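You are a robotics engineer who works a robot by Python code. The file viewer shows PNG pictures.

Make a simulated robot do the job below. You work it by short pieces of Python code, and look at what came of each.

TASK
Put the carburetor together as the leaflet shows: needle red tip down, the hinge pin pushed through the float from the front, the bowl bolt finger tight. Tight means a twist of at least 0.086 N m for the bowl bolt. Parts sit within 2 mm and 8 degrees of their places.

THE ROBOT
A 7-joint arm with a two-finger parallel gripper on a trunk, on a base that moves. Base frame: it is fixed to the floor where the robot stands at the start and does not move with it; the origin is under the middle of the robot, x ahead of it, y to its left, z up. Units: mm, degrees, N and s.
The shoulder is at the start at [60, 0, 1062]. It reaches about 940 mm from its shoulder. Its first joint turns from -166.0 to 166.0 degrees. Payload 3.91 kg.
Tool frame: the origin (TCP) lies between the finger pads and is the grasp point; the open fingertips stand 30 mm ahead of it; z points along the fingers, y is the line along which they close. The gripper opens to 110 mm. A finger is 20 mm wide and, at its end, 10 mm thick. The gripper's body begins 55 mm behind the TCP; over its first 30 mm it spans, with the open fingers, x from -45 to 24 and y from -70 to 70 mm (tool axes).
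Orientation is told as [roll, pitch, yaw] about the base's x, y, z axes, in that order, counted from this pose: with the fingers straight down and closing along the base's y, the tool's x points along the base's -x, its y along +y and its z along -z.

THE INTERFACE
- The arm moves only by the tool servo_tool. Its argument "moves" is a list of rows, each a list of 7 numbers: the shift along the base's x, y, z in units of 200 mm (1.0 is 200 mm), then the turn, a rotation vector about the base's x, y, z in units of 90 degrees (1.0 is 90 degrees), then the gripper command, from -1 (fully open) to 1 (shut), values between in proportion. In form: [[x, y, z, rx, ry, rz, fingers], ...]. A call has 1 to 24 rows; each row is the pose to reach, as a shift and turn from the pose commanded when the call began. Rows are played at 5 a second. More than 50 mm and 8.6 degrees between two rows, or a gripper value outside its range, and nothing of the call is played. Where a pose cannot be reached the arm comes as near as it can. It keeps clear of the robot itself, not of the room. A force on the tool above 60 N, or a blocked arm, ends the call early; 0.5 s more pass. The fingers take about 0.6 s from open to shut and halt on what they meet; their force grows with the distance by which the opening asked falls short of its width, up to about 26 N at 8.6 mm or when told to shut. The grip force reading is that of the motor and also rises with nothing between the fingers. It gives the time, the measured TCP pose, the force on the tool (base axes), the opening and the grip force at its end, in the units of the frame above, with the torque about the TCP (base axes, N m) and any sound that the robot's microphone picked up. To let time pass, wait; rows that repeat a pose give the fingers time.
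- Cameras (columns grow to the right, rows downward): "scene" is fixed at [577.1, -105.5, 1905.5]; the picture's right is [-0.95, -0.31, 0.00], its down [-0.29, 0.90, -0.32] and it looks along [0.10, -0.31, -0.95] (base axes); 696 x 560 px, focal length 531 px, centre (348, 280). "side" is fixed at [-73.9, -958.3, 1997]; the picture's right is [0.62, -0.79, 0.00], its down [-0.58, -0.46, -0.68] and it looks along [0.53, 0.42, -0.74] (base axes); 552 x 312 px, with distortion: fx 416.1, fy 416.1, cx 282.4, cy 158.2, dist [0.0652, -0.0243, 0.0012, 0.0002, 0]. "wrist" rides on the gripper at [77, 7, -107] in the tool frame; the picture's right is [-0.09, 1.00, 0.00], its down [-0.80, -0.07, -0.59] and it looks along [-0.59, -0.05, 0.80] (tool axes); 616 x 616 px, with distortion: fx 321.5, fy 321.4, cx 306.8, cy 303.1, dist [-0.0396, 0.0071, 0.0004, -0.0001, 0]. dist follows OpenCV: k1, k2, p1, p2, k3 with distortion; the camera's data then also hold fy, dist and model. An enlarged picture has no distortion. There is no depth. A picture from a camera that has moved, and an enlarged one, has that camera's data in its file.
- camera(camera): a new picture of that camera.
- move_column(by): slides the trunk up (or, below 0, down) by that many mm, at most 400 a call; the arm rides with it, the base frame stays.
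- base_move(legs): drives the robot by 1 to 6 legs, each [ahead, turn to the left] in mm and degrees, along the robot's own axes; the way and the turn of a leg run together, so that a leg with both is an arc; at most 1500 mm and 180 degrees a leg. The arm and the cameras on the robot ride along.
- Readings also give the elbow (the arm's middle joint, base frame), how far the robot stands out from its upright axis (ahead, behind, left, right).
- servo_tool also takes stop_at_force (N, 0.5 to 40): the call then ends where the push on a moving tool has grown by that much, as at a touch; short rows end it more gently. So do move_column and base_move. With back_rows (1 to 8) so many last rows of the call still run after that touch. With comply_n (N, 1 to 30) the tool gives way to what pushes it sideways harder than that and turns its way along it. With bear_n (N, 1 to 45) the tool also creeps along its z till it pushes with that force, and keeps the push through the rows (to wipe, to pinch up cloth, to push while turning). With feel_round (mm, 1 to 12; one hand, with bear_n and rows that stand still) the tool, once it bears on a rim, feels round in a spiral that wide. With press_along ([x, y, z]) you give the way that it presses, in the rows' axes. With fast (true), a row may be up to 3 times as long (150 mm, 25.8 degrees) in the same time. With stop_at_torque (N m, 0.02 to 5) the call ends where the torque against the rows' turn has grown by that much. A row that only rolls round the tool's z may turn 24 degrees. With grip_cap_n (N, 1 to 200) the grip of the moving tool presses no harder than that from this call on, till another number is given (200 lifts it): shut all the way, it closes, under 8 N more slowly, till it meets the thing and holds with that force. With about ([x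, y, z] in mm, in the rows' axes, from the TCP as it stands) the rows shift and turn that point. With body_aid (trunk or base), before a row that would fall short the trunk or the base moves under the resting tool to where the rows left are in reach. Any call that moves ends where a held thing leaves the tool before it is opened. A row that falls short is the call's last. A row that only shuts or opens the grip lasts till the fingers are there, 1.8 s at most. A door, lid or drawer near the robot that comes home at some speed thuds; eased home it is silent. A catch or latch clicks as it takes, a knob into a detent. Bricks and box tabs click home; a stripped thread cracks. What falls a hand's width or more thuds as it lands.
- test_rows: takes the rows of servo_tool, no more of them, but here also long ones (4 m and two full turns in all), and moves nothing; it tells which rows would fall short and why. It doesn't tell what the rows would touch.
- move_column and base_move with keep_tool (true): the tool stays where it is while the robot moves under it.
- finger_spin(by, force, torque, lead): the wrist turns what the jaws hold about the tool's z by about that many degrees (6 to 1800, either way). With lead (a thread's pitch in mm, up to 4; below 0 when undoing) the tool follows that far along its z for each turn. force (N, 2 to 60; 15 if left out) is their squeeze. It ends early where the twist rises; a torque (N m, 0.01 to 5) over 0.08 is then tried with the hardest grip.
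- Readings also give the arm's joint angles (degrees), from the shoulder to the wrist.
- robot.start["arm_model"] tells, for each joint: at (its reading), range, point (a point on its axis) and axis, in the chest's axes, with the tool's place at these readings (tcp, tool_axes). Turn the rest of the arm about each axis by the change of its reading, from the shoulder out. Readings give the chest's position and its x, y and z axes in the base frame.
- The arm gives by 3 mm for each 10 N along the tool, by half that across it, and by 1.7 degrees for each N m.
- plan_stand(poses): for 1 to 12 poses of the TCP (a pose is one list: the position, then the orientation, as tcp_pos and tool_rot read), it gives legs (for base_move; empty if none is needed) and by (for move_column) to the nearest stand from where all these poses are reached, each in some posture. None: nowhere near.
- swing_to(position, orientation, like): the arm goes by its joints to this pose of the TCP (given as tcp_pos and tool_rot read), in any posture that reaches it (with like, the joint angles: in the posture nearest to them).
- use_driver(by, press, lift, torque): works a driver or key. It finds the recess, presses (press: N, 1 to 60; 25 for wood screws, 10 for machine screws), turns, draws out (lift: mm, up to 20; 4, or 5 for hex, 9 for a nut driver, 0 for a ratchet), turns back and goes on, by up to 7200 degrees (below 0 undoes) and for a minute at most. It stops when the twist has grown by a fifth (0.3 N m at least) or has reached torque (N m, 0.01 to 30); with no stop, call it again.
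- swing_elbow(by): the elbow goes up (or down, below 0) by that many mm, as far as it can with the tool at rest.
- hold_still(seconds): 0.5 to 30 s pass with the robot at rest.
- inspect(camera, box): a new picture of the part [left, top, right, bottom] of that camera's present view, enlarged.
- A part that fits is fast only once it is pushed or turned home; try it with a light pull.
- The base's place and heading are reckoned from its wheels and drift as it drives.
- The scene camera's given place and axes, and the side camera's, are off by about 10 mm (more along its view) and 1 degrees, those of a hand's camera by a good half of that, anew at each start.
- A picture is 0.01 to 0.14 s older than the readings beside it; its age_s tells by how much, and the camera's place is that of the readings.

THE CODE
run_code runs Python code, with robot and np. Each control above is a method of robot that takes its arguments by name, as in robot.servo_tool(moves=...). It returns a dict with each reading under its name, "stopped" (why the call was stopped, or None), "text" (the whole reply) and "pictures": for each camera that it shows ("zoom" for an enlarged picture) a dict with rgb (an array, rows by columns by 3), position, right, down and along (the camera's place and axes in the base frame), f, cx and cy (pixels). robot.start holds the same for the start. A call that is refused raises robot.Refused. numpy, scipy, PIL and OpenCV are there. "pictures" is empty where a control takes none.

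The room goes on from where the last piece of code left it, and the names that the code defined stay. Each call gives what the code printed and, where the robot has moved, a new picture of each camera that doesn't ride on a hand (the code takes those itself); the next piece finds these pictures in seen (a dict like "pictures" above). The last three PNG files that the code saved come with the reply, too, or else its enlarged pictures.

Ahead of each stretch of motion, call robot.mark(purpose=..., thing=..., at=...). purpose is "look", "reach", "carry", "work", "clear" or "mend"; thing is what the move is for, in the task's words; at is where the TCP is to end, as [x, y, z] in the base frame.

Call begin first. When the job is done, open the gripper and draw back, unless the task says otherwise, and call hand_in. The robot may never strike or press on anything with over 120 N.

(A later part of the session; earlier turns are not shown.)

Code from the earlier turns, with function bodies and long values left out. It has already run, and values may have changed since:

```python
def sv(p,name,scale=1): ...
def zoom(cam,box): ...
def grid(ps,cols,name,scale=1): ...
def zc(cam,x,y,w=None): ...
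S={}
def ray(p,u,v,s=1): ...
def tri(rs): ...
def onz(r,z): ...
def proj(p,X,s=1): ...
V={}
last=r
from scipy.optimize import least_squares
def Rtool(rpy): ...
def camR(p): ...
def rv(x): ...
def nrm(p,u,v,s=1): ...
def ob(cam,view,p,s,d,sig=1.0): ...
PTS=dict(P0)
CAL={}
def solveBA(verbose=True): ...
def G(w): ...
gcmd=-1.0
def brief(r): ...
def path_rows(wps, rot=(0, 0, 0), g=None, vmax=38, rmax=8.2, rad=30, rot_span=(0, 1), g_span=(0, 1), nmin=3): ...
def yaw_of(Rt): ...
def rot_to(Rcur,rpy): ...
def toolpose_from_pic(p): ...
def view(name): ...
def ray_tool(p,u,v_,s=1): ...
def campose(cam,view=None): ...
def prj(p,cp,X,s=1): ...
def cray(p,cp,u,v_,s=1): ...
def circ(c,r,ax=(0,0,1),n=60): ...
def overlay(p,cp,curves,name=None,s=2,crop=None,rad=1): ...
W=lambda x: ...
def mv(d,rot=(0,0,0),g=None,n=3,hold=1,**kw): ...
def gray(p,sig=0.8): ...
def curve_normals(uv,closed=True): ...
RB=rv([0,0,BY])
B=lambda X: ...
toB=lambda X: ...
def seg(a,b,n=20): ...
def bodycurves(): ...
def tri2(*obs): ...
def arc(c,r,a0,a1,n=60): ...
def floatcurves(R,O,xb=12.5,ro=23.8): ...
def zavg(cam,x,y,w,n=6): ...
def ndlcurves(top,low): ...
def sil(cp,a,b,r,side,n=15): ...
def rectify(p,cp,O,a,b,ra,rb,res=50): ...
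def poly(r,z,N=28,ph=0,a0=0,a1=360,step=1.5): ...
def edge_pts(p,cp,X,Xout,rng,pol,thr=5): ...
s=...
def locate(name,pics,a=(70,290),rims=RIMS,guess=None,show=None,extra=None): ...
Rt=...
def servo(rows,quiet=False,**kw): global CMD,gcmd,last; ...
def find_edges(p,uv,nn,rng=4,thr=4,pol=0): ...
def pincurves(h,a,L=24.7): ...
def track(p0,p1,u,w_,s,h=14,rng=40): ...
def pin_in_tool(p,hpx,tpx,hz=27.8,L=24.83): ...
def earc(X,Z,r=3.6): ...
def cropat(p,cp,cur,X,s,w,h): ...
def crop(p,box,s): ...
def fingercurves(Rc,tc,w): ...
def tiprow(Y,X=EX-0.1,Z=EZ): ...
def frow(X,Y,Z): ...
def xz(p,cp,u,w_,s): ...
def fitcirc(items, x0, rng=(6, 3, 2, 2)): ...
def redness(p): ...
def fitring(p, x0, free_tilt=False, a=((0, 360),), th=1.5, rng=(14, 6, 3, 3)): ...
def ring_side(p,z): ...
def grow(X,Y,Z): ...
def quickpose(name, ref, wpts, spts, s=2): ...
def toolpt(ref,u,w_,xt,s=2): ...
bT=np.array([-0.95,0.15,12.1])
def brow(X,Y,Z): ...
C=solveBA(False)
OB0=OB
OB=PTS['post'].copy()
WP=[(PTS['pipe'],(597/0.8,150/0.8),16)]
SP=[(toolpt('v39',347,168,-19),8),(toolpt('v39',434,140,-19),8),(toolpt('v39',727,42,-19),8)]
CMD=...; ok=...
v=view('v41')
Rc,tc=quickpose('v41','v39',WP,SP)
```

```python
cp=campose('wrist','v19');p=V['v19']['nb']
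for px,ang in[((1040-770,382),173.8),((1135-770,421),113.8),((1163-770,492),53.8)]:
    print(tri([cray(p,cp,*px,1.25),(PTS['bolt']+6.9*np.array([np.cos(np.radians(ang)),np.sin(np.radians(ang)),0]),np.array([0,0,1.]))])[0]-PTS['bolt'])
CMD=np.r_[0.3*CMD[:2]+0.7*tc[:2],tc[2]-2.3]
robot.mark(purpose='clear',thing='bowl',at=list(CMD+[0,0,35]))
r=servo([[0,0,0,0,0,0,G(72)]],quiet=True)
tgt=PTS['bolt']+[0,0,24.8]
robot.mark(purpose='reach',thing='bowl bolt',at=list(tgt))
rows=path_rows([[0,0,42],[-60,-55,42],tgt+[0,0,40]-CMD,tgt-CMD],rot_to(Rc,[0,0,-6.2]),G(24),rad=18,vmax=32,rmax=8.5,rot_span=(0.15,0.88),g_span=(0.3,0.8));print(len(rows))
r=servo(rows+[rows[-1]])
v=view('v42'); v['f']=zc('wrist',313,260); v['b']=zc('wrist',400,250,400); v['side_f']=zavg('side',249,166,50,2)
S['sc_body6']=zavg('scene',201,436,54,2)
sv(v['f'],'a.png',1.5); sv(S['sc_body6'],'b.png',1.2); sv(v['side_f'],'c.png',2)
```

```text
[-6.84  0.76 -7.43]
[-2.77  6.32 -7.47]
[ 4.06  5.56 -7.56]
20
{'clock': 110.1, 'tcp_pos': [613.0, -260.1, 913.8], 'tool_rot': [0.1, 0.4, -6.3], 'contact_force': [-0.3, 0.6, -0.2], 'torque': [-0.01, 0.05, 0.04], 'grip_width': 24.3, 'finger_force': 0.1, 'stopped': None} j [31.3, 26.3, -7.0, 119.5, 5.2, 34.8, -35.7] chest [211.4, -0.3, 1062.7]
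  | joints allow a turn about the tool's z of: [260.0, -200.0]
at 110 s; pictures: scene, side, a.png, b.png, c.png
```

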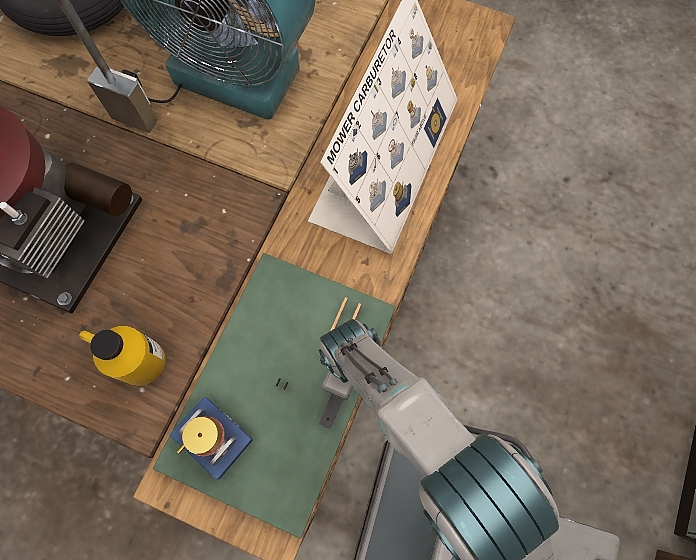

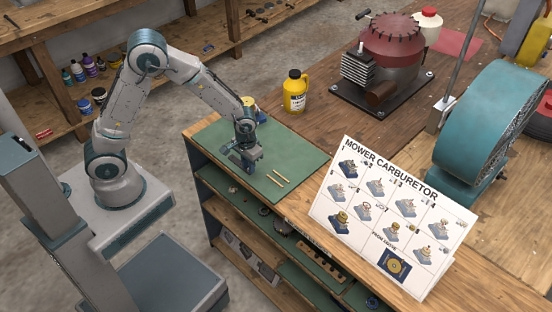

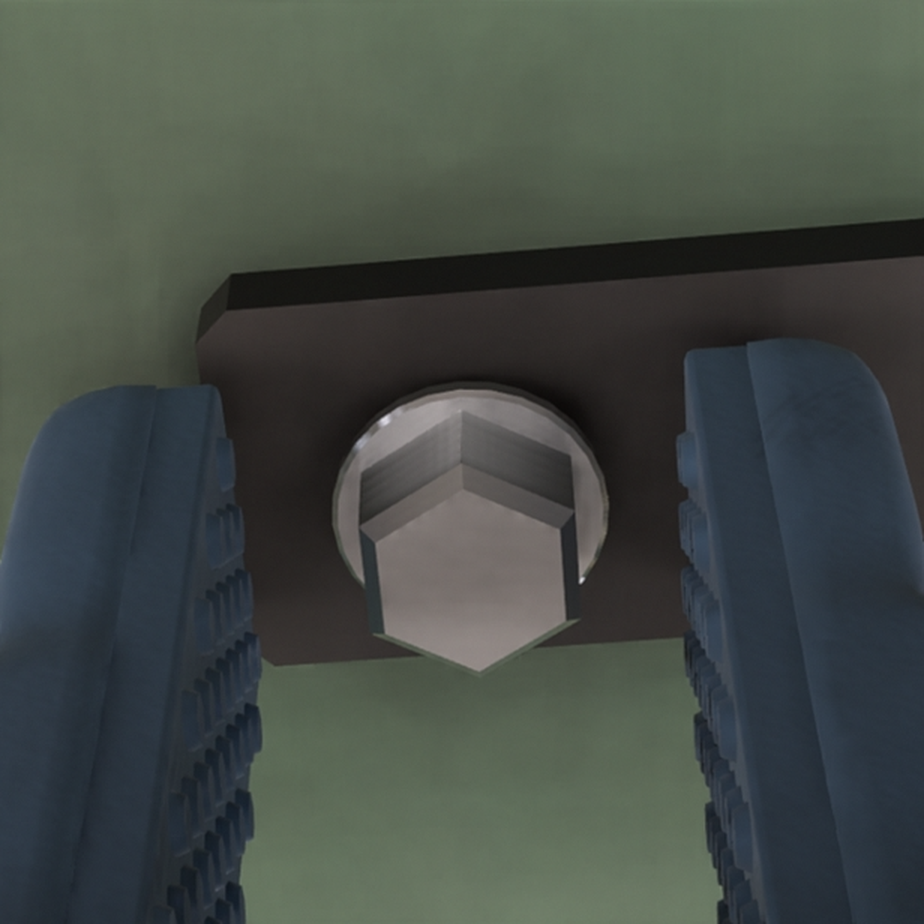

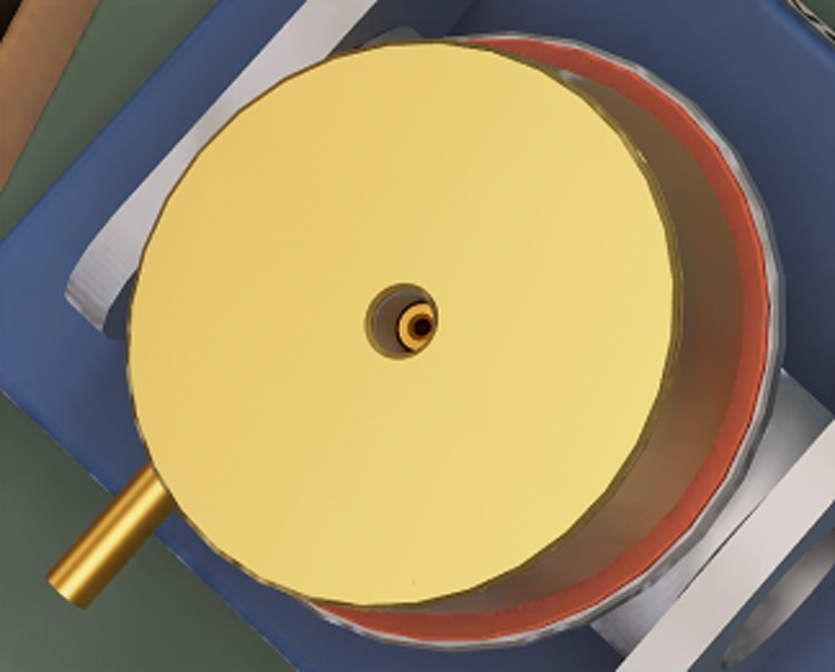

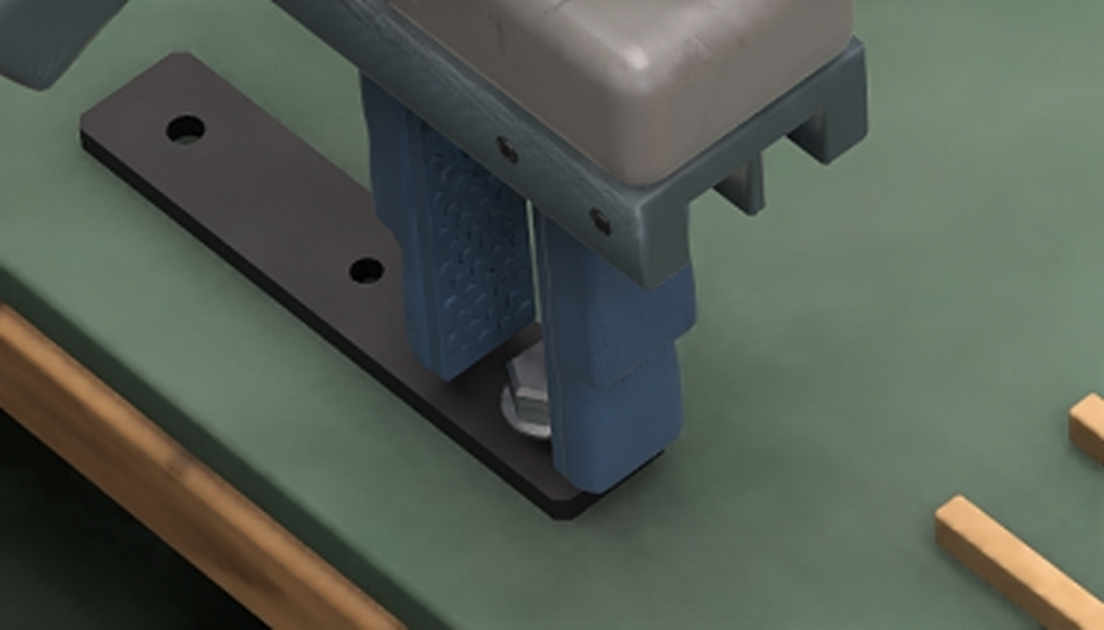

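```python
def hexcenter(px):
    P=[np.r_[q,1.] for q in px];L=[np.cross(P[i],P[i+3]) for i in range(3)];L=np.array([l/np.hypot(*l[:2]) for l in L]);return tuple(np.linalg.lstsq(L[:,:2],-L[:,2],rcond=None)[0])
hc=hexcenter([(464,488),(559,529),(567,621),(480,671),(385,633),(374,542)]);print(hc)
ob('wrist','v42',v['f'],1.5,{'bolt':hc,'rkE':(226,310),'rkF':(195,346),'rkH':(273,666)},0.8)
ob('side','v42',v['side_f'],2,{'F++':(447,381),'F-+':(537,321)},1)
ob('scene',None,S['sc_body6'],1.2,{'hole':(401.5,321)},0.8);ob('side',None,V['v41']['side_f'],2,{'hole':(513.5,334)},0.8);PTS['hole']=B([0,0,2.2])
C=solveBA(False);OB=PTS['post'].copy();cd=campose('side');Rc,tc=C['v42'];print(tc-CMD,'bolt top in tool',Rc.T@(PTS['bolt']-tc),'hole',toB(PTS['hole']))
```

```text
(np.float64(471.812613698178), np.float64(581.5892518898144))
[-0.98 -0.26  0.34] bolt top in tool [-1.04  0.38 25.02] hole [-0.28 -0.45  2.12]
at 110 s; pictures: none, as the robot has not moved
```

```python
CMD=0.35*CMD+0.65*tc
row=list((PTS['bolt']-Rc@[0,0,24.6]-CMD)/200)+[0,0,0,gcmd];print(np.array(row[:3])*200)
r=servo([row]*2,quiet=True)
v=view('v43'); v['f']=zc('wrist',313,260); v['side_f']=zavg('side',249,166,50,2)
WP=[(PTS['bolt'],(hc[0]/0.75,hc[1]/0.75),75)];SP=[(toolpt('v42',508,149,19),8),(toolpt('v42',601,221,19),8),(toolpt('v42',645,230,19),20)]
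Rc,tc=quickpose('v43','v42',WP,SP);print(tc-CMD,'bolt top in tool',Rc.T@(PTS['bolt']-tc))
sv(v['f'],'a.png',1)
```

```text
[ 0.73  0.17 -0.31]
res [-0.  -0.1 -0.4  0.2  0.  -0.   0.2  0. ]
[ 0.14  0.56 -0.7 ] bolt top in tool [ 0.09 -0.56 23.9 ]
at 111 s; pictures: scene, side, a.png
```

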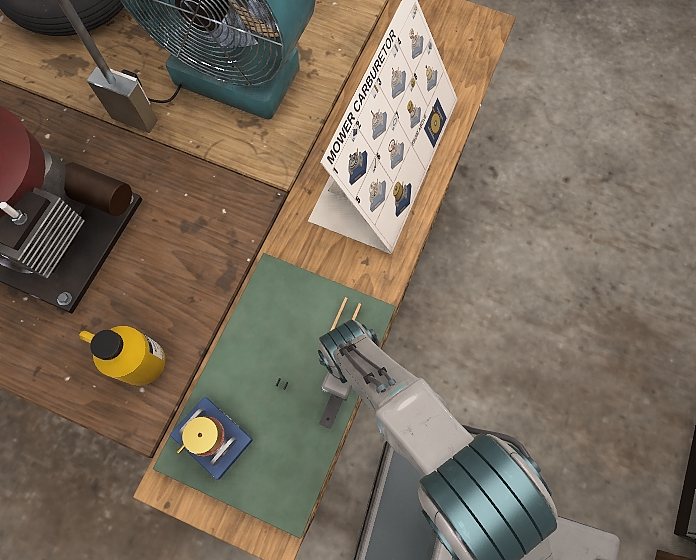

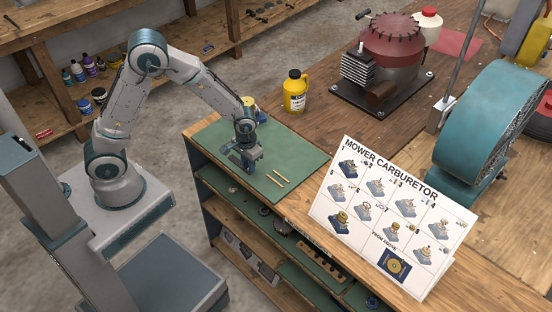

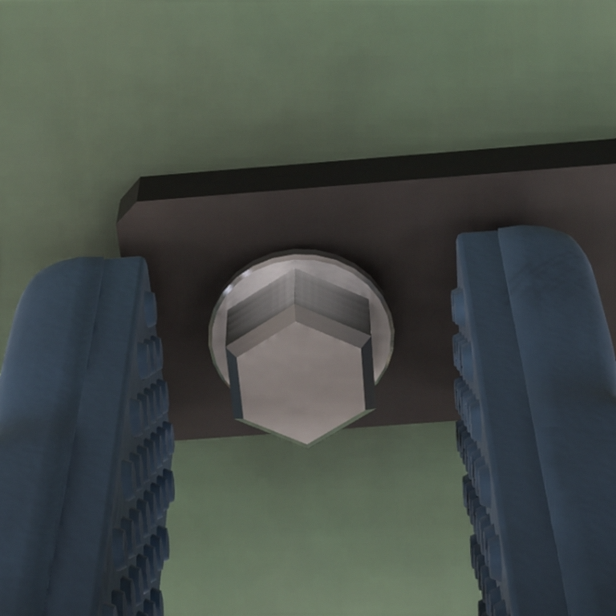

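```python
print(last['text'])
print(CMD, tc, yaw_of(Rc))
p=zc('wrist',313,250,200); sv(p,'a.png',1)
```

```text
clock: 110.7
tcp_pos: [615.2, -260.3, 912.7]
tool_rot: [0.1, 0.4, -6.3]
contact_force: [-0.6, -0.7, 0.7]
torque: [0.01, -0.03, -0.01]
grip_width: 24.3
finger_force: 0.0
joint angles: [31.1, 26.5, -7.0, 119.4, 5.2, 34.7, -35.5]
elbow: [442.9, -109.1, 1385.8]
joints allow a turn about the tool's z of: [260.0, -200.0]
trunk travel left (down, up): [-507.0, 103.0]
robot x, y, heading: [208.2, -1.1, 0.0]
stands out: [465.0, 250.0, 258.0, 318.0]
chest position: [211.8, -0.4, 1062.3]
chest axes: [[1.0, -0.0024, -0.0002], [0.0024, 1.0, 0.0], [0.0002, 0.0, 1.0]]
[ 613.98 -260.26  913.6 ] [ 614.12 -259.7   912.89] [ 0.03  0.33 -6.32]
at 111 s; pictures: a.png
```

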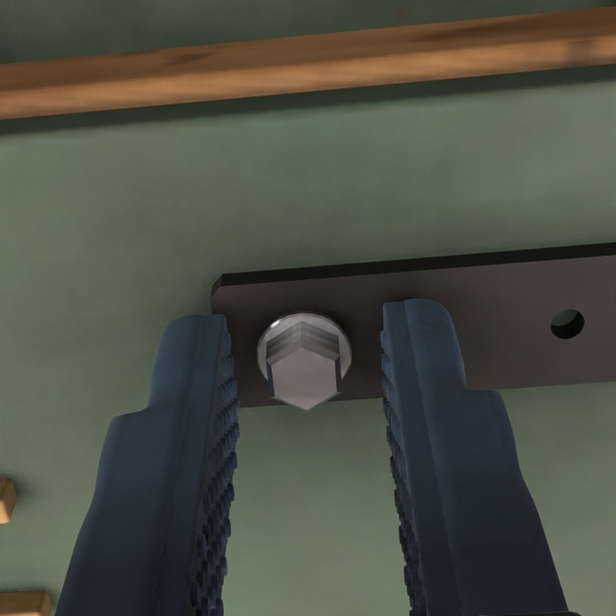

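```python
r=servo([[0,0,0,0,0,0,1]],grip_cap_n=20)
v=view('v44'); v['f']=zavg('wrist',313,250,110,4); sv(v['f'],'a.png',2)
v['side_f']=None
print(robot.hold_still.__doc__)
```

```text
{'clock': 111.5, 'tcp_pos': [613.0, -260.8, 913.2], 'tool_rot': [0.1, 0.0, -6.4], 'contact_force': [0.1, 0.0, -0.1], 'torque': [-0.01, -0.04, -0.01], 'grip_width': 11.3, 'finger_force': 16.6, 'stopped': None} j [31.5, 26.3, -6.7, 119.6, 5.5, 34.5, -36.0] chest [211.6, -0.4, 1062.3]
  | mean force: [0.06, -0.03, 0.09]
  | joints allow a turn about the tool's z of: [260.0, -200.0]
None
at 112 s; pictures: scene, side, a.png
```

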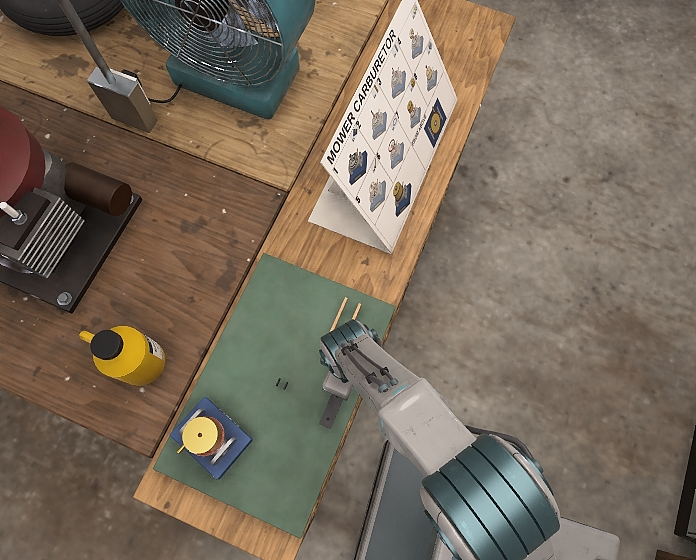

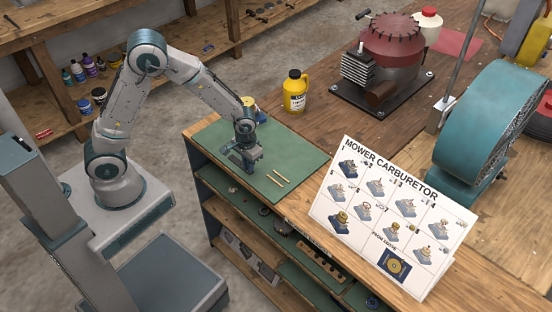

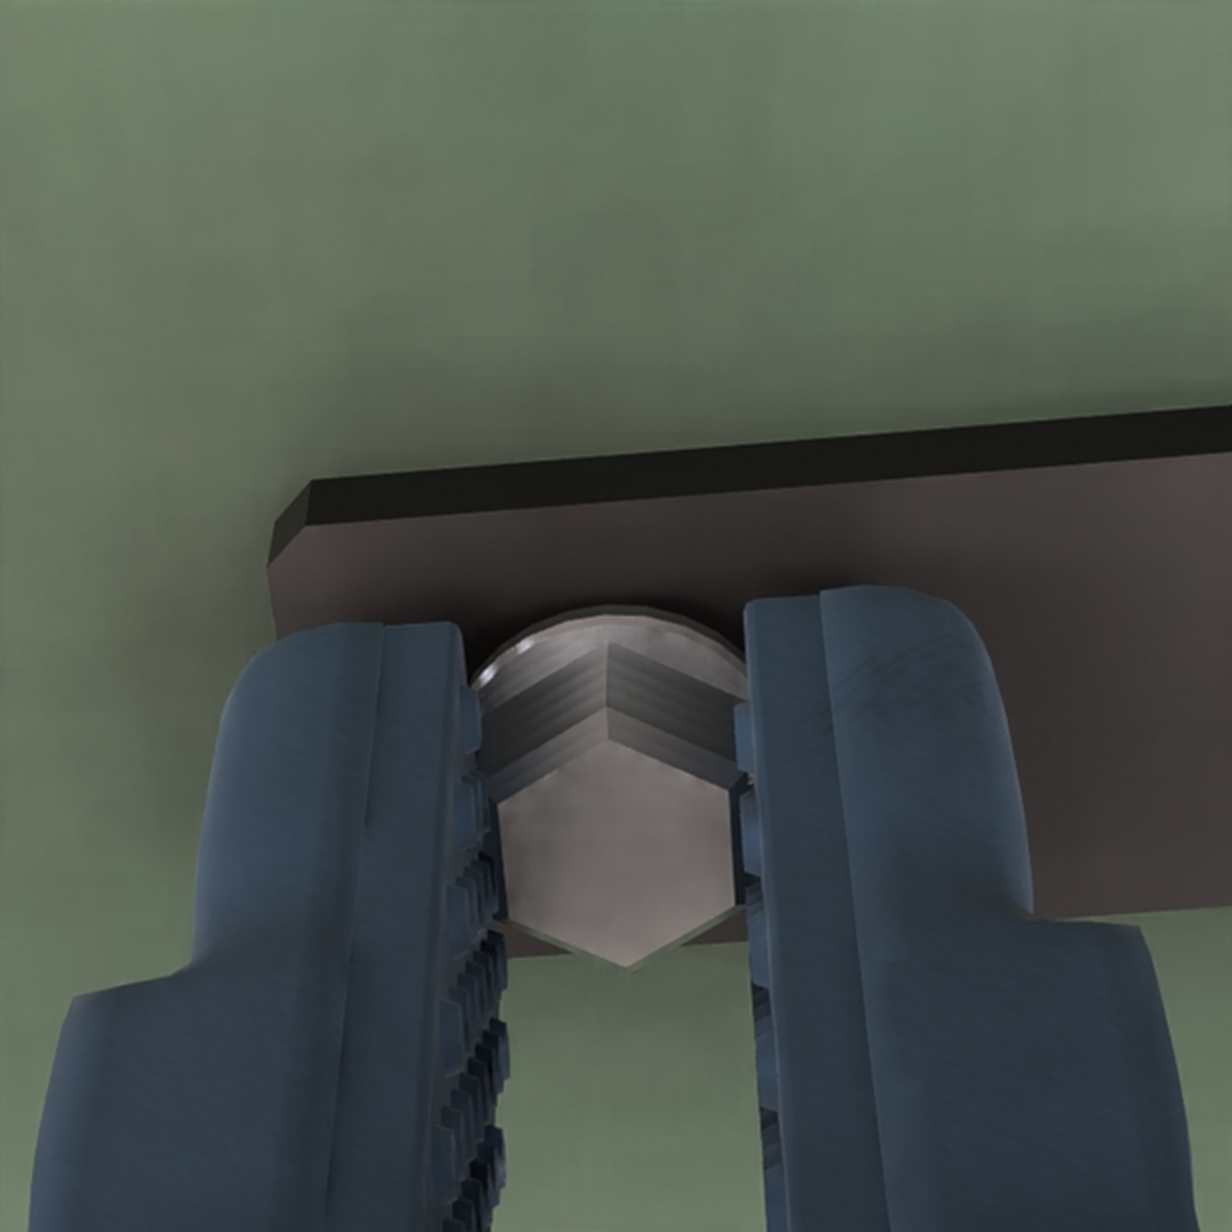

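```python
CMD=0.5*CMD+0.5*tc
goal=np.array([OB[0],OB[1],OB[2]+2.15+5+41.1])
robot.mark(purpose='carry',thing='bowl bolt',at=[float(OB[0]),float(OB[1]),float(OB[2]+41)])
d=goal-CMD
rows=path_rows([(0,0,50),(d[0],d[1],d[2]+30),d],rot_to(Rtool([0.05,0.2,-6.3]),[0,0,45]),g=1,vmax=32,rad=28,rot_span=(0.2,0.92))
print(len(rows)); print(np.round(np.array(rows)[:,:3]*200+CMD,1))
print(robot.test_rows(moves=[[float(a) for a in q] for q in rows])['text'])
```

```text
15
[[ 614.  -260.   917.4]
 [ 614.  -260.   929.7]
 [ 615.4 -258.7  950.1]
 [ 630.  -245.6  969.5]
 [ 651.8 -225.8  978.7]
 [ 673.7 -206.   987.7]
 [ 695.6 -186.2  996.6]
 [ 717.4 -166.3 1005.6]
 [ 739.3 -146.5 1014.6]
 [ 761.2 -126.7 1023.5]
 [ 783.1 -106.9 1032.5]
 [ 803.4  -88.4 1040.1]
 [ 815.4  -77.6 1032.2]
 [ 815.5  -77.5 1019.9]
 [ 815.5  -77.5 1015.8]]
every row is in reach
at 112 s; pictures: scene, side
```

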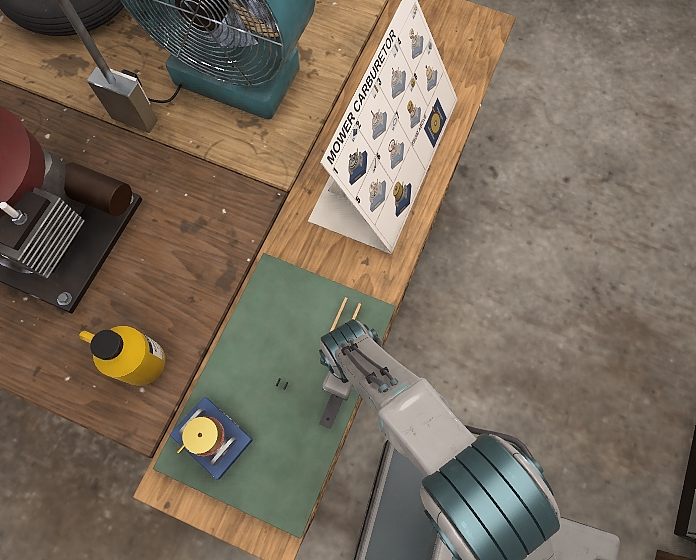

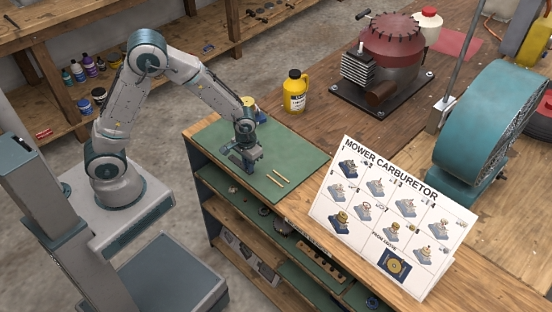

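```python
r=servo(rows)
v=view('v45'); v['f']=zavg('wrist',313,230,230,4); sv(v['f'],'a.png',2)
v['side_f']=zavg('side',249,106,46,6); sv(v['side_f'],'b.png',2)
sv(v['full'],'c.png',2)
```

```text
{'clock': 114.9, 'tcp_pos': [816.8, -79.1, 1015.8], 'tool_rot': [-0.2, -0.1, 45.1], 'contact_force': [-0.7, -0.5, -1.0], 'torque': [0.0, 0.0, -0.03], 'grip_width': 11.2, 'finger_force': 17.1, 'stopped': None} j [13.5, 31.5, 7.8, 89.5, -4.8, 59.3, -49.7] chest [211.7, -0.3, 1062.3]
  | joints allow a turn about the tool's z of: [270.0, -160.0]
at 115 s; pictures: scene, side, a.png, b.png, c.png
```

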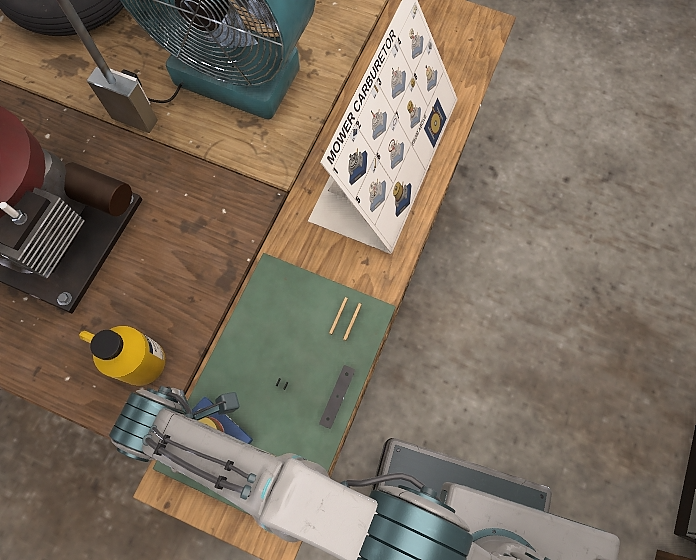

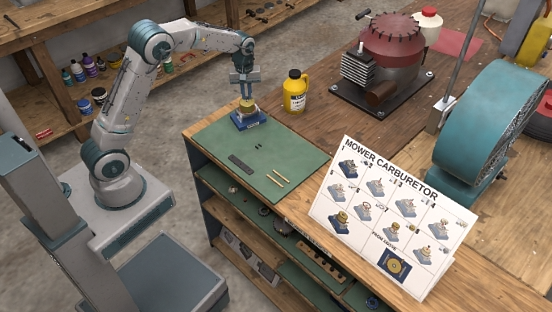

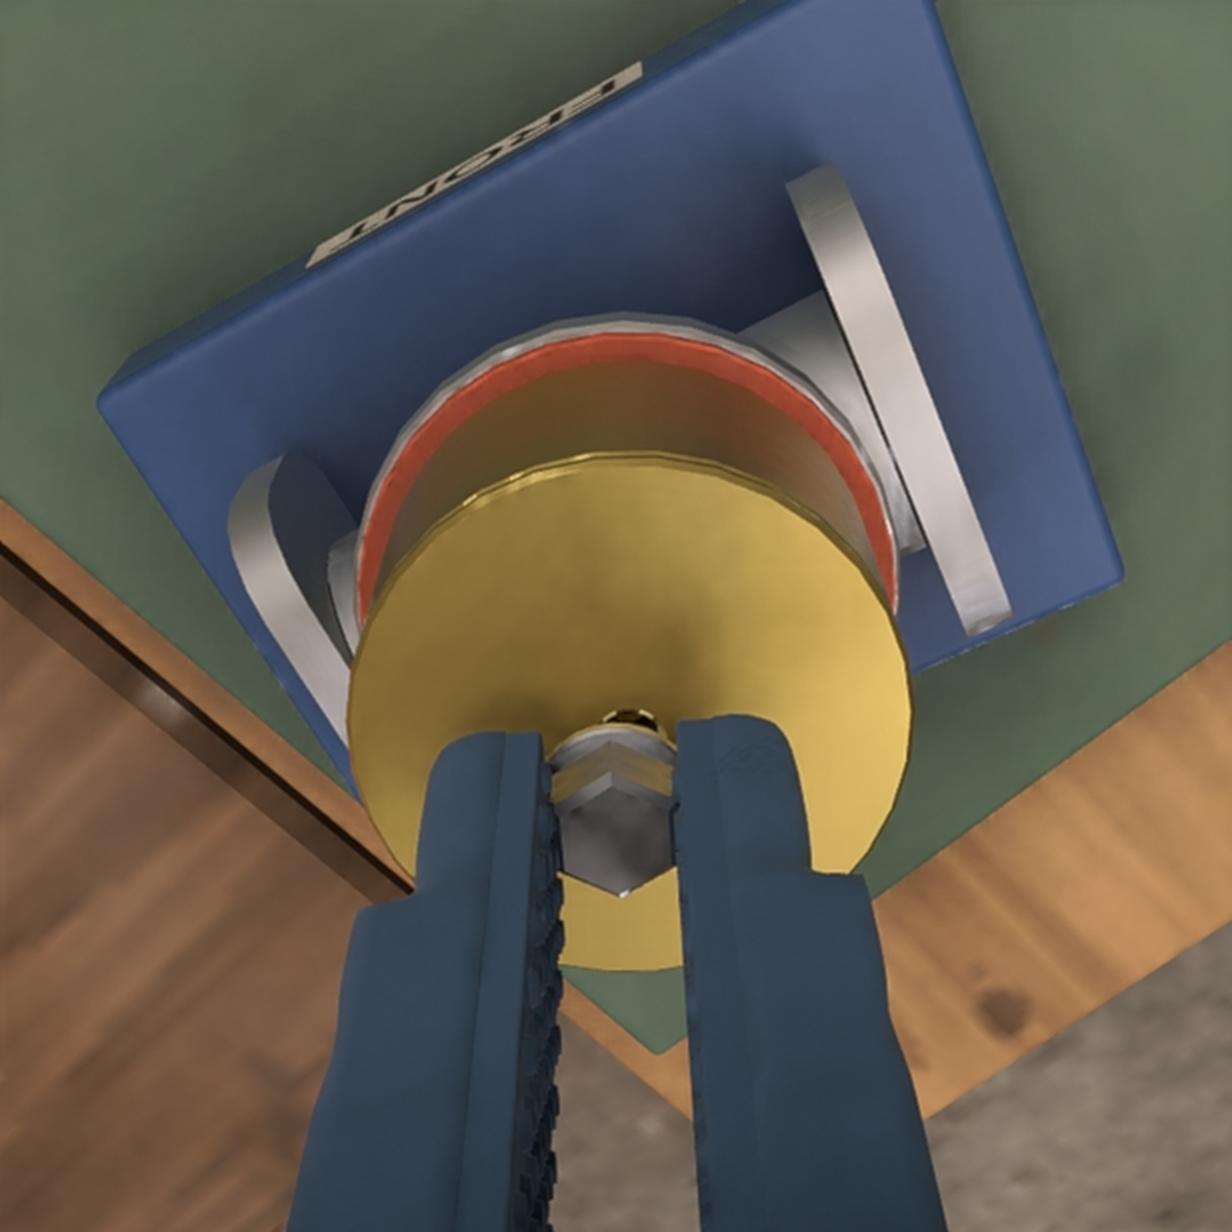

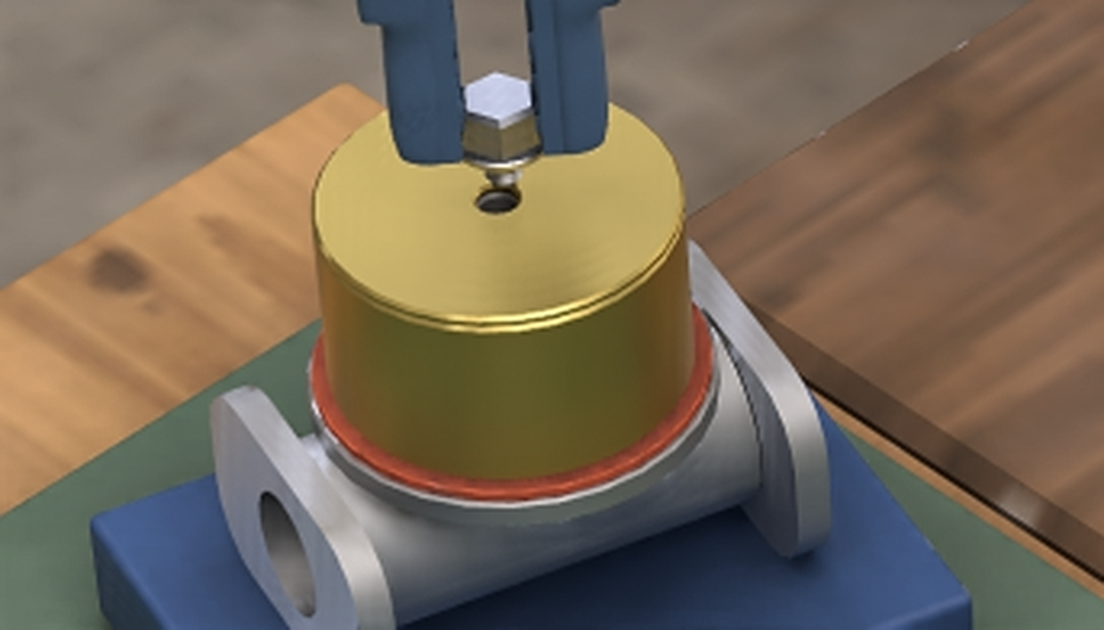

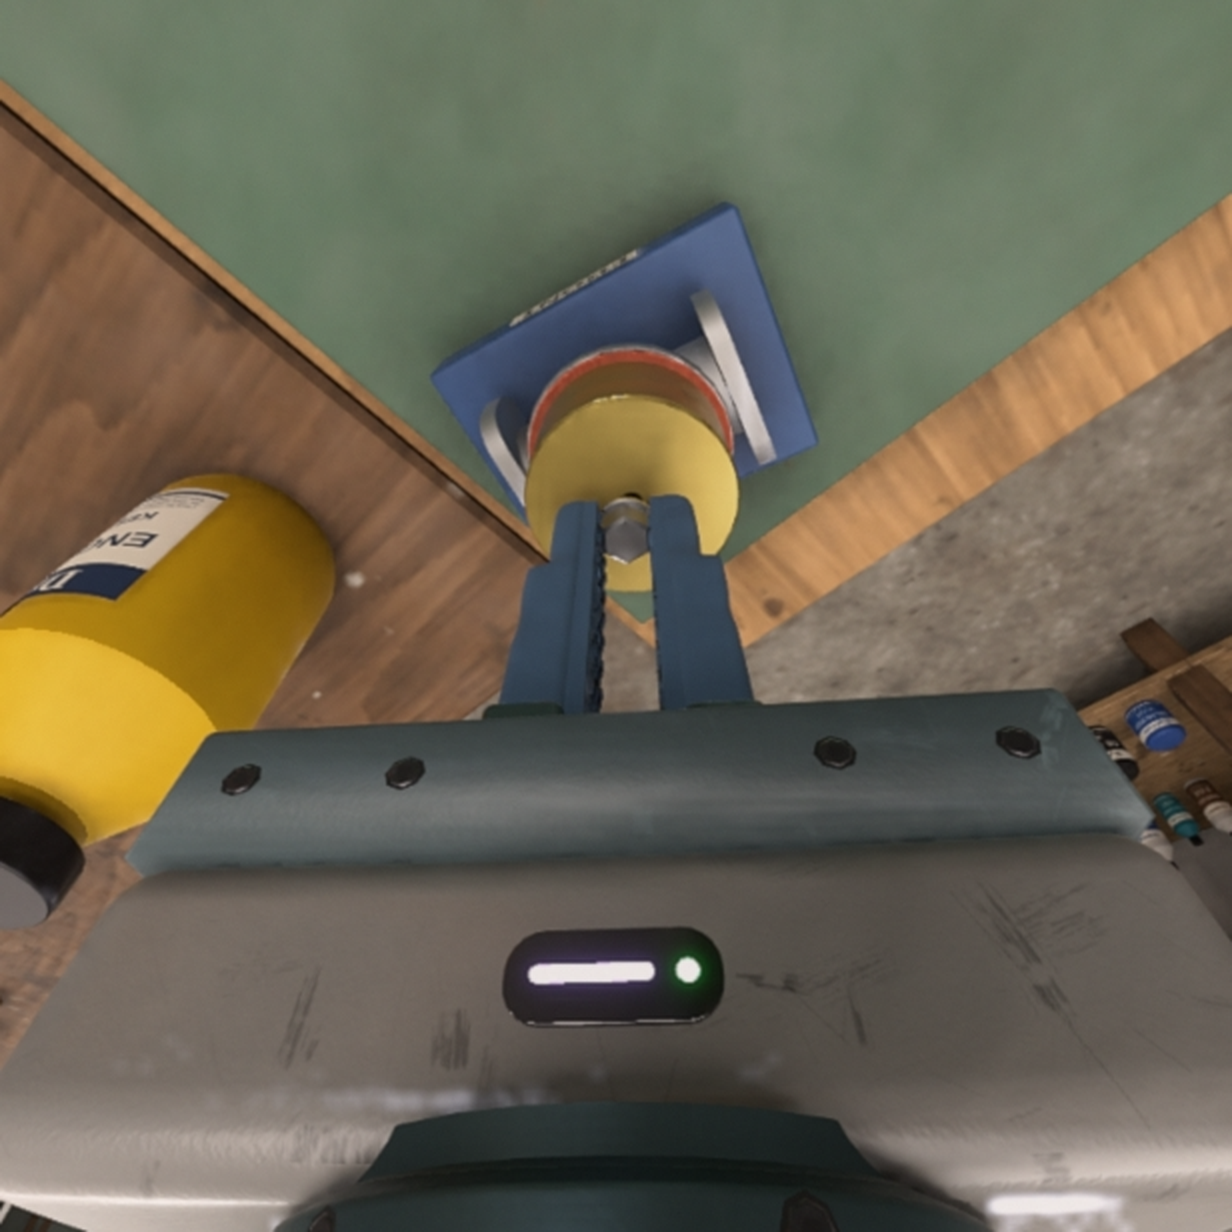

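```python
v=V['v45']
v['z']=zavg('wrist',313,255,60,4); sv(v['z'],'a.png',2)
v['side_z']=zavg('side',246.5,100,24,8); sv(v['side_z'],'b.png',2)
print(OB, PTS['hole'], toB(PTS['hole']))
# bowl radius from the side picture
pts=[(313,213),(686,200),(500,332),(360,296),(640,280),(345,140),(660,138)]
P=np.array([onz(*cray(v['side_f'],cd,u,w,2),OB[2]+1.2) for u,w in pts])
from scipy.optimize import least_squares
s=least_squares(lambda x:np.linalg.norm(P[:,:2]-x[:2],axis=1)-x[2],[815,-77,31]); print(s.x,s.fun)
print('hole side',onz(*cray(v['side_f'],cd,498,200,2),OB[2]+2.15))
Rt=Rtool(last['tool_rot']); tt=np.array(last['tcp_pos'])
cp=(Rt@CAL['HE'][0],tt+Rt@CAL['HE'][1])
for k in ['baseFL','baseFR','baseBL','baseBR','hole']: print(k,prj(v['f'],cp,[PTS[k]],2))
for k in ['F++','F+-','F-+','F--']: print(k,PTS.get(k))
```

```text
[815.49 -77.53 967.52] [815.06 -77.84 969.65] [-0.28 -0.45  2.12]
Traceback (most recent call last):
  File "code86", line 7, in <module>
    P=np.array([onz(*cray(v['side_f'],cd,u,w,2),OB[2]+1.2) for u,w in pts])
                ~~~^^^^^^^^^^^^^^^^^^^^^^^^^^^^^^^^^^^^^^^
TypeError: onz() takes 2 positional arguments but 3 were given
at 115 s; pictures: a.png, b.png
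```

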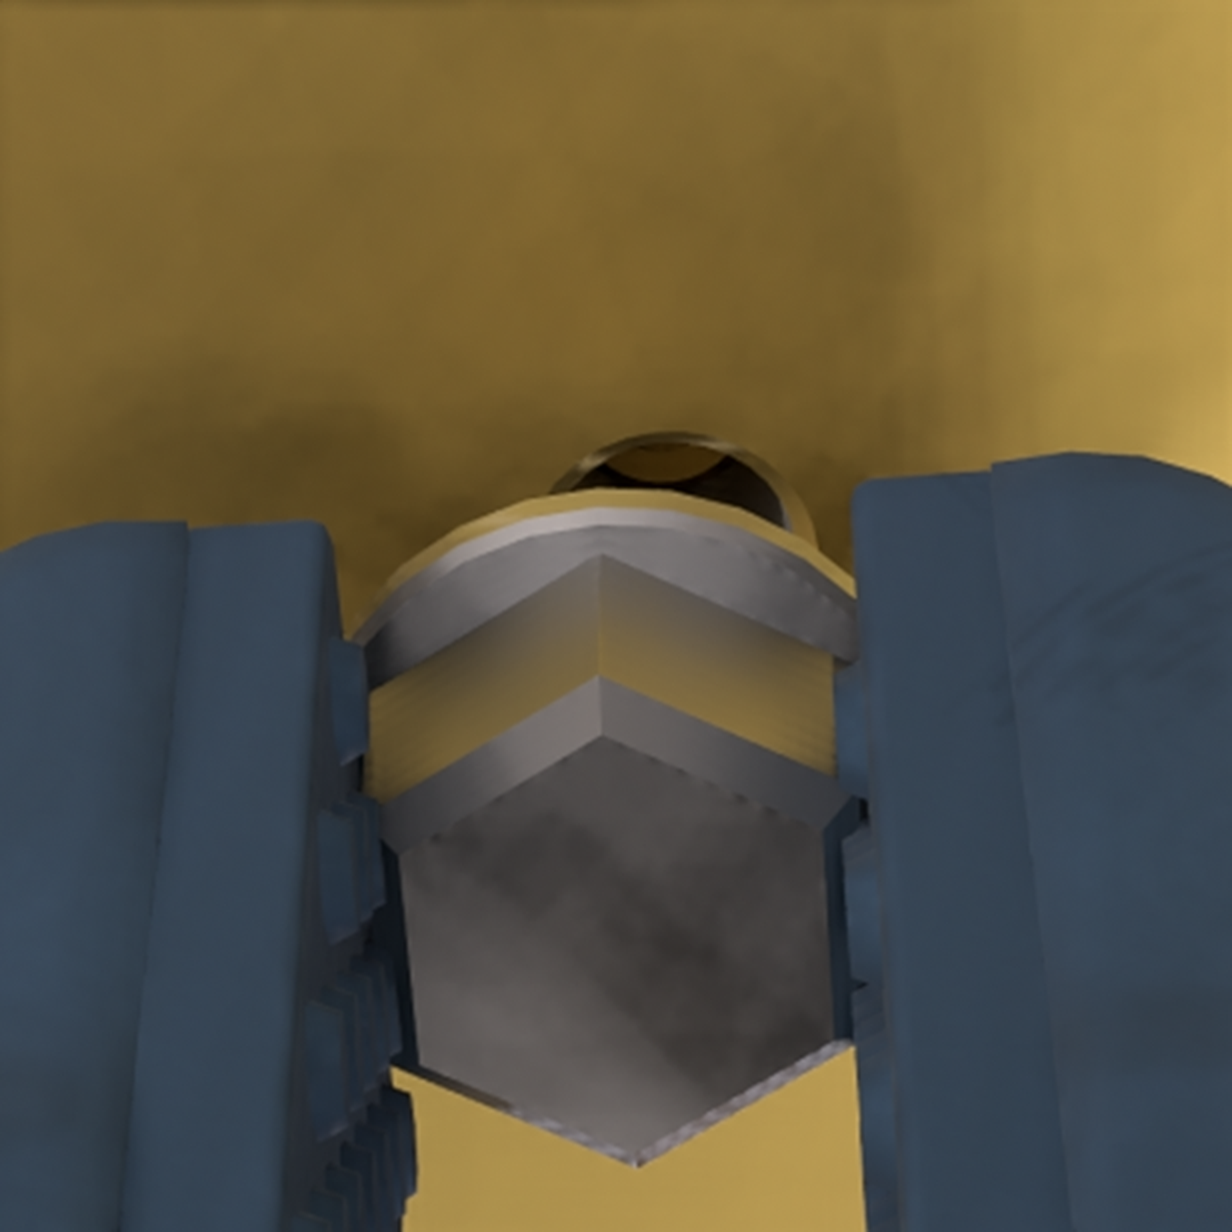

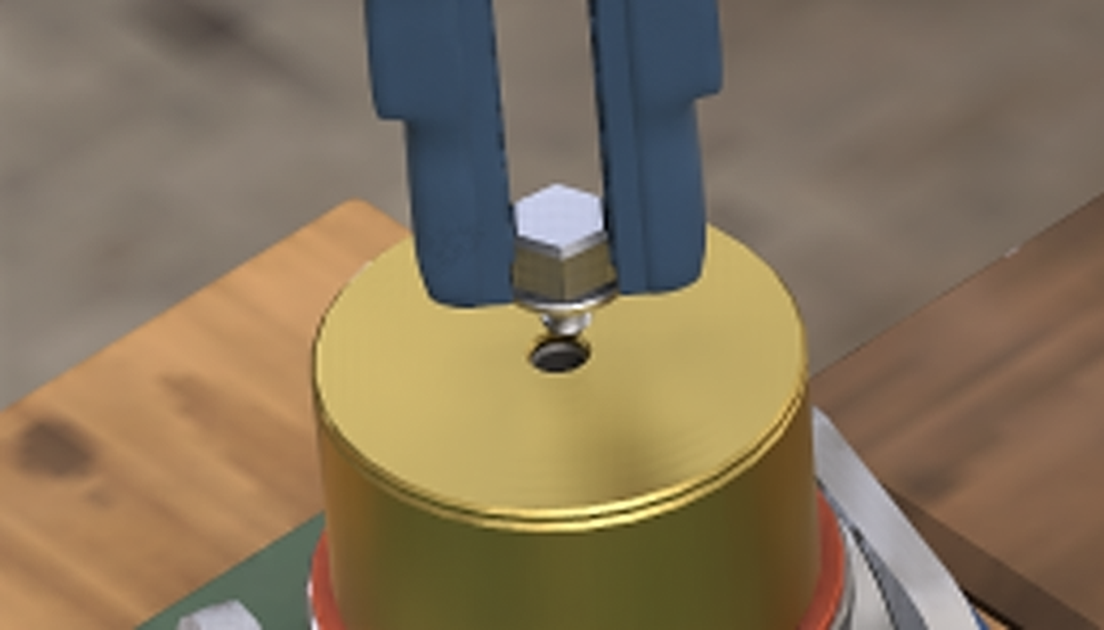

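```python
from scipy.optimize import least_squares
def hit(od,z):
    o,d=od; return o+d*(z-o[2])/d[2]
pts=[(313,213),(686,200),(500,332),(360,296),(640,280),(345,140),(660,138)]
P=np.array([hit(cray(v['side_f'],cd,u,w,2),OB[2]+1.2) for u,w in pts])
s=least_squares(lambda x:np.linalg.norm(P[:,:2]-x[:2],axis=1)-x[2],[815,-77,31]); print(s.x,s.fun)
print('hole side',hit(cray(v['side_f'],cd,498,200,2),OB[2]+2.15),hit(cray(v['side_z'],cd,560,353,2),OB[2]+2.15))
Rt=Rtool(last['tool_rot']); tt=np.array(last['tcp_pos'])
cp=(Rt@CAL['HE'][0],tt+Rt@CAL['HE'][1])
for k in ['baseFL','baseFR','baseBL','baseBR','hole']: print(k,prj(v['f'],cp,np.array([PTS[k]]),2))
hexpx=[(602,735),(824,829),(834,1040),(637,1160),(419,1067),(399,855)]
for z in (23,23.9,25):
    Q=np.array([hit(ray_tool(v['z'],u,w,2),z) for u,w in hexpx]); c=Q.mean(0); print(z,c,np.linalg.norm(Q-c,axis=1))
rim=[(347,715),(913,700),(620,452),(620,971),(360,810),(415,890),(858,873),(895,800),(480,492),(400,560),(760,480),(860,575)]
hp=[(548,492),(600,451),(675,431),(740,446),(790,486),(818,548)]
for z in (45,46,47,48,49):
    Q=np.array([hit(ray_tool(v['f'],u,w,2),z+1) for u,w in rim])
    s=least_squares(lambda x:np.linalg.norm(Q[:,:2]-x[:2],axis=1)-x[2],[0,0,31])
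    Q2=np.array([hit(ray_tool(v['z'],u,w,2),z) for u,w in hp])
    s2=least_squares(lambda x:np.linalg.norm(Q2[:,:2]-x[:2],axis=1)-x[2],[0,0,4])
    print(z,s.x,s2.x)
```

```text
[814.73 -78.3   30.09] [-0.63 -0.16  0.66 -0.08 -0.39  0.46  0.15]
hole side [815.11 -78.01 969.67] [815.19 -77.99 969.67]
baseFL [[914.3  -68.07]]
baseFR [[101.46 393.91]]
baseBL [[1127.47  570.89]]
baseBR [[425.65 881.36]]
hole [[636.33 733.57]]
23 [ 1.26  0.09 23.  ] [5.83 5.84 5.77 5.96 5.84 5.84]
23.9 [ 0.73  0.06 23.9 ] [5.87 5.88 5.81 6.   5.87 5.88]
25 [ 0.08  0.01 25.  ] [5.92 5.93 5.86 6.04 5.92 5.93]
45 [-0.14  1.27 29.67] [-0.02  1.51  3.94]
46 [-0.65  1.24 29.85] [-0.54  1.49  3.96]
47 [-1.17  1.22 30.04] [-1.06  1.46  3.99]
48 [-1.68  1.19 30.23] [-1.57  1.44  4.01]
49 [-2.2   1.17 30.41] [-2.09  1.41  4.04]
at 115 s; pictures: none, as the robot has not moved
```

```python
PTS['bolt45']=OB+np.array([0,0,25.])
hc=hexcenter(hexpx)
hole_px=prj(v['z'],CAL['HE'],np.array([[-1.06,1.44,47]]),2)[0]
ob('wrist','v45',v['z'],2,{'bolt45':hc,'hole':tuple(hole_px)},2)
ob('side',None,v['side_z'],2,{'bolt45':(559,218)},0.7)
ob('wrist','v45',v['f'],2,{'baseFR':(97,403),'baseBL':(1125,579)},2)
# finger corners predicted for identification
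for k in ['F++','F+-','F-+','F--']:
    sx=1 if k[1]=='+' else -1; sy=1 if k[2]=='+' else -1
    X=np.array([sx*(10+CAL['fg'][0]),sy*(v['w']/2+CAL['fg'][1]),30+CAL['fg'][2]])
    print(k,X,prj(v['z'],CAL['HE'],X[None],2))
C=solveBA(False); Rc,tc=C['v45']
print(tc,yaw_of(Rc),'CMD',CMD)
print('bolt top world',PTS['bolt45'],'tool',Rc.T@(PTS['bolt45']-tc),'hole tool',Rc.T@(PTS['hole']-tc),'post tool',Rc.T@(PTS['post']-tc), PTS['post'],PTS['hole'])
bt=Rc.T@(PTS['bolt45']-tc)
def cz(c,r,n=40): a=np.linspace(0,2*np.pi,n,endpoint=False); return np.c_[c[0]+r*np.cos(a),c[1]+r*np.sin(a),np.full(n,c[2])]
Wm=lambda X:np.asarray(X)@Rc.T+tc
fc=np.array([[10+CAL['fg'][0],sy*(v['w']/2+CAL['fg'][1]),30+CAL['fg'][2]] for sy in (1,-1)])
overlay(v['side_z'],CAL['side'],[Wm(cz(bt+[0,0,17.2],2,16)),Wm(cz(bt+[0,0,15.2],3,16)),Wm(cz(bt+[0,0,9],7,24)),cz(PTS['hole'],4,20),Wm(fc)],'a.png',6,(1300,450,2100,1250))
```

```text
F++ [ 9.61  6.28 30.  ] [[849.47 482.52]]
F+- [ 9.61 -6.28 30.  ] [[328.29 520.29]]
F-+ [-9.61  6.28 30.  ] [[ 889.03 1158.75]]
F-- [-9.61 -6.28 30.  ] [[ 402.49 1191.03]]
[ 815.67  -79.28 1015.64] [-0.17 -0.13 44.99] CMD [ 815.49  -77.53 1015.77]
bolt top world [815.62 -79.38 990.75] tool [ 0.17  0.04 24.9 ] hole tool [-0.54  1.5  46.02] post tool [-1.04  1.47 48.09] [815.54 -77.53 967.55] [815.17 -77.86 969.61]
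at 115 s; pictures: a.png
```

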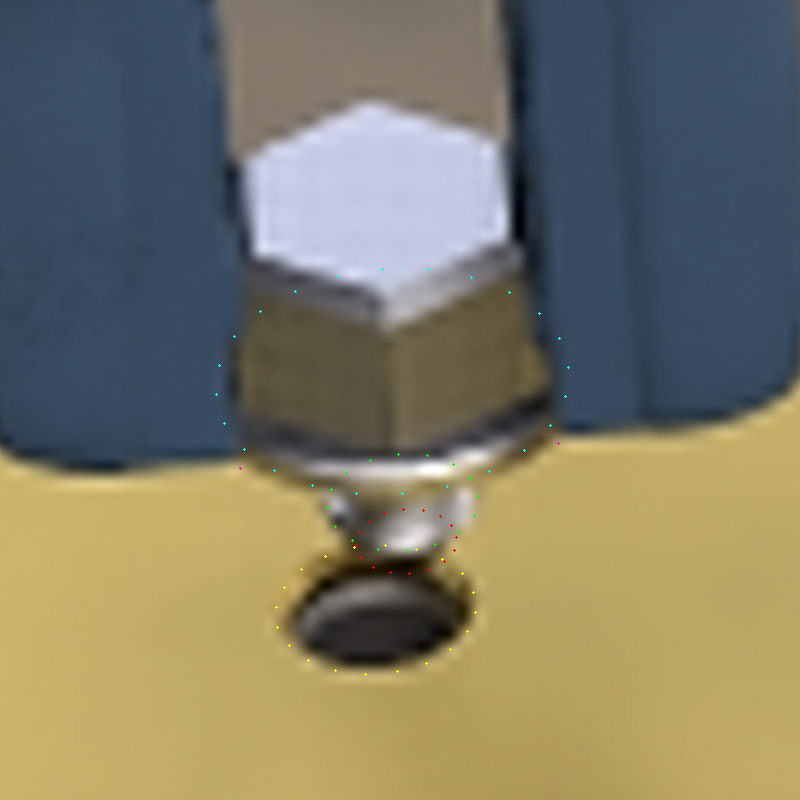

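```python
dd=np.array([-0.2,1.3,-5.0])
r=servo([list(np.array([dd[0],dd[1],-2.5])/200)+[0,0,0,1],list(dd/200)+[0,0,0,1]],stop_at_force=4)
def look(name):
    v=view(name); v['f']=zavg('wrist',313,230,230,3); v['side_z']=zavg('side',246.5,100,24,8)
    sv(v['f'],'a.png',2); sv(v['side_z'],'b.png',2); return v
v=look('v46')
```

```text
{'clock': 115.6, 'tcp_pos': [816.6, -78.0, 1009.7], 'tool_rot': [-0.2, -0.1, 44.9], 'contact_force': [-0.4, 0.1, -0.3], 'torque': [-0.02, 0.01, 0.02], 'grip_width': 11.2, 'finger_force': 16.6, 'stopped': None} j [13.3, 31.8, 7.7, 90.1, -4.8, 58.5, -49.4] chest [211.7, -0.3, 1062.3]
  | joints allow a turn about the tool's z of: [270.0, -160.0]
at 116 s; pictures: scene, side, a.png, b.png
```

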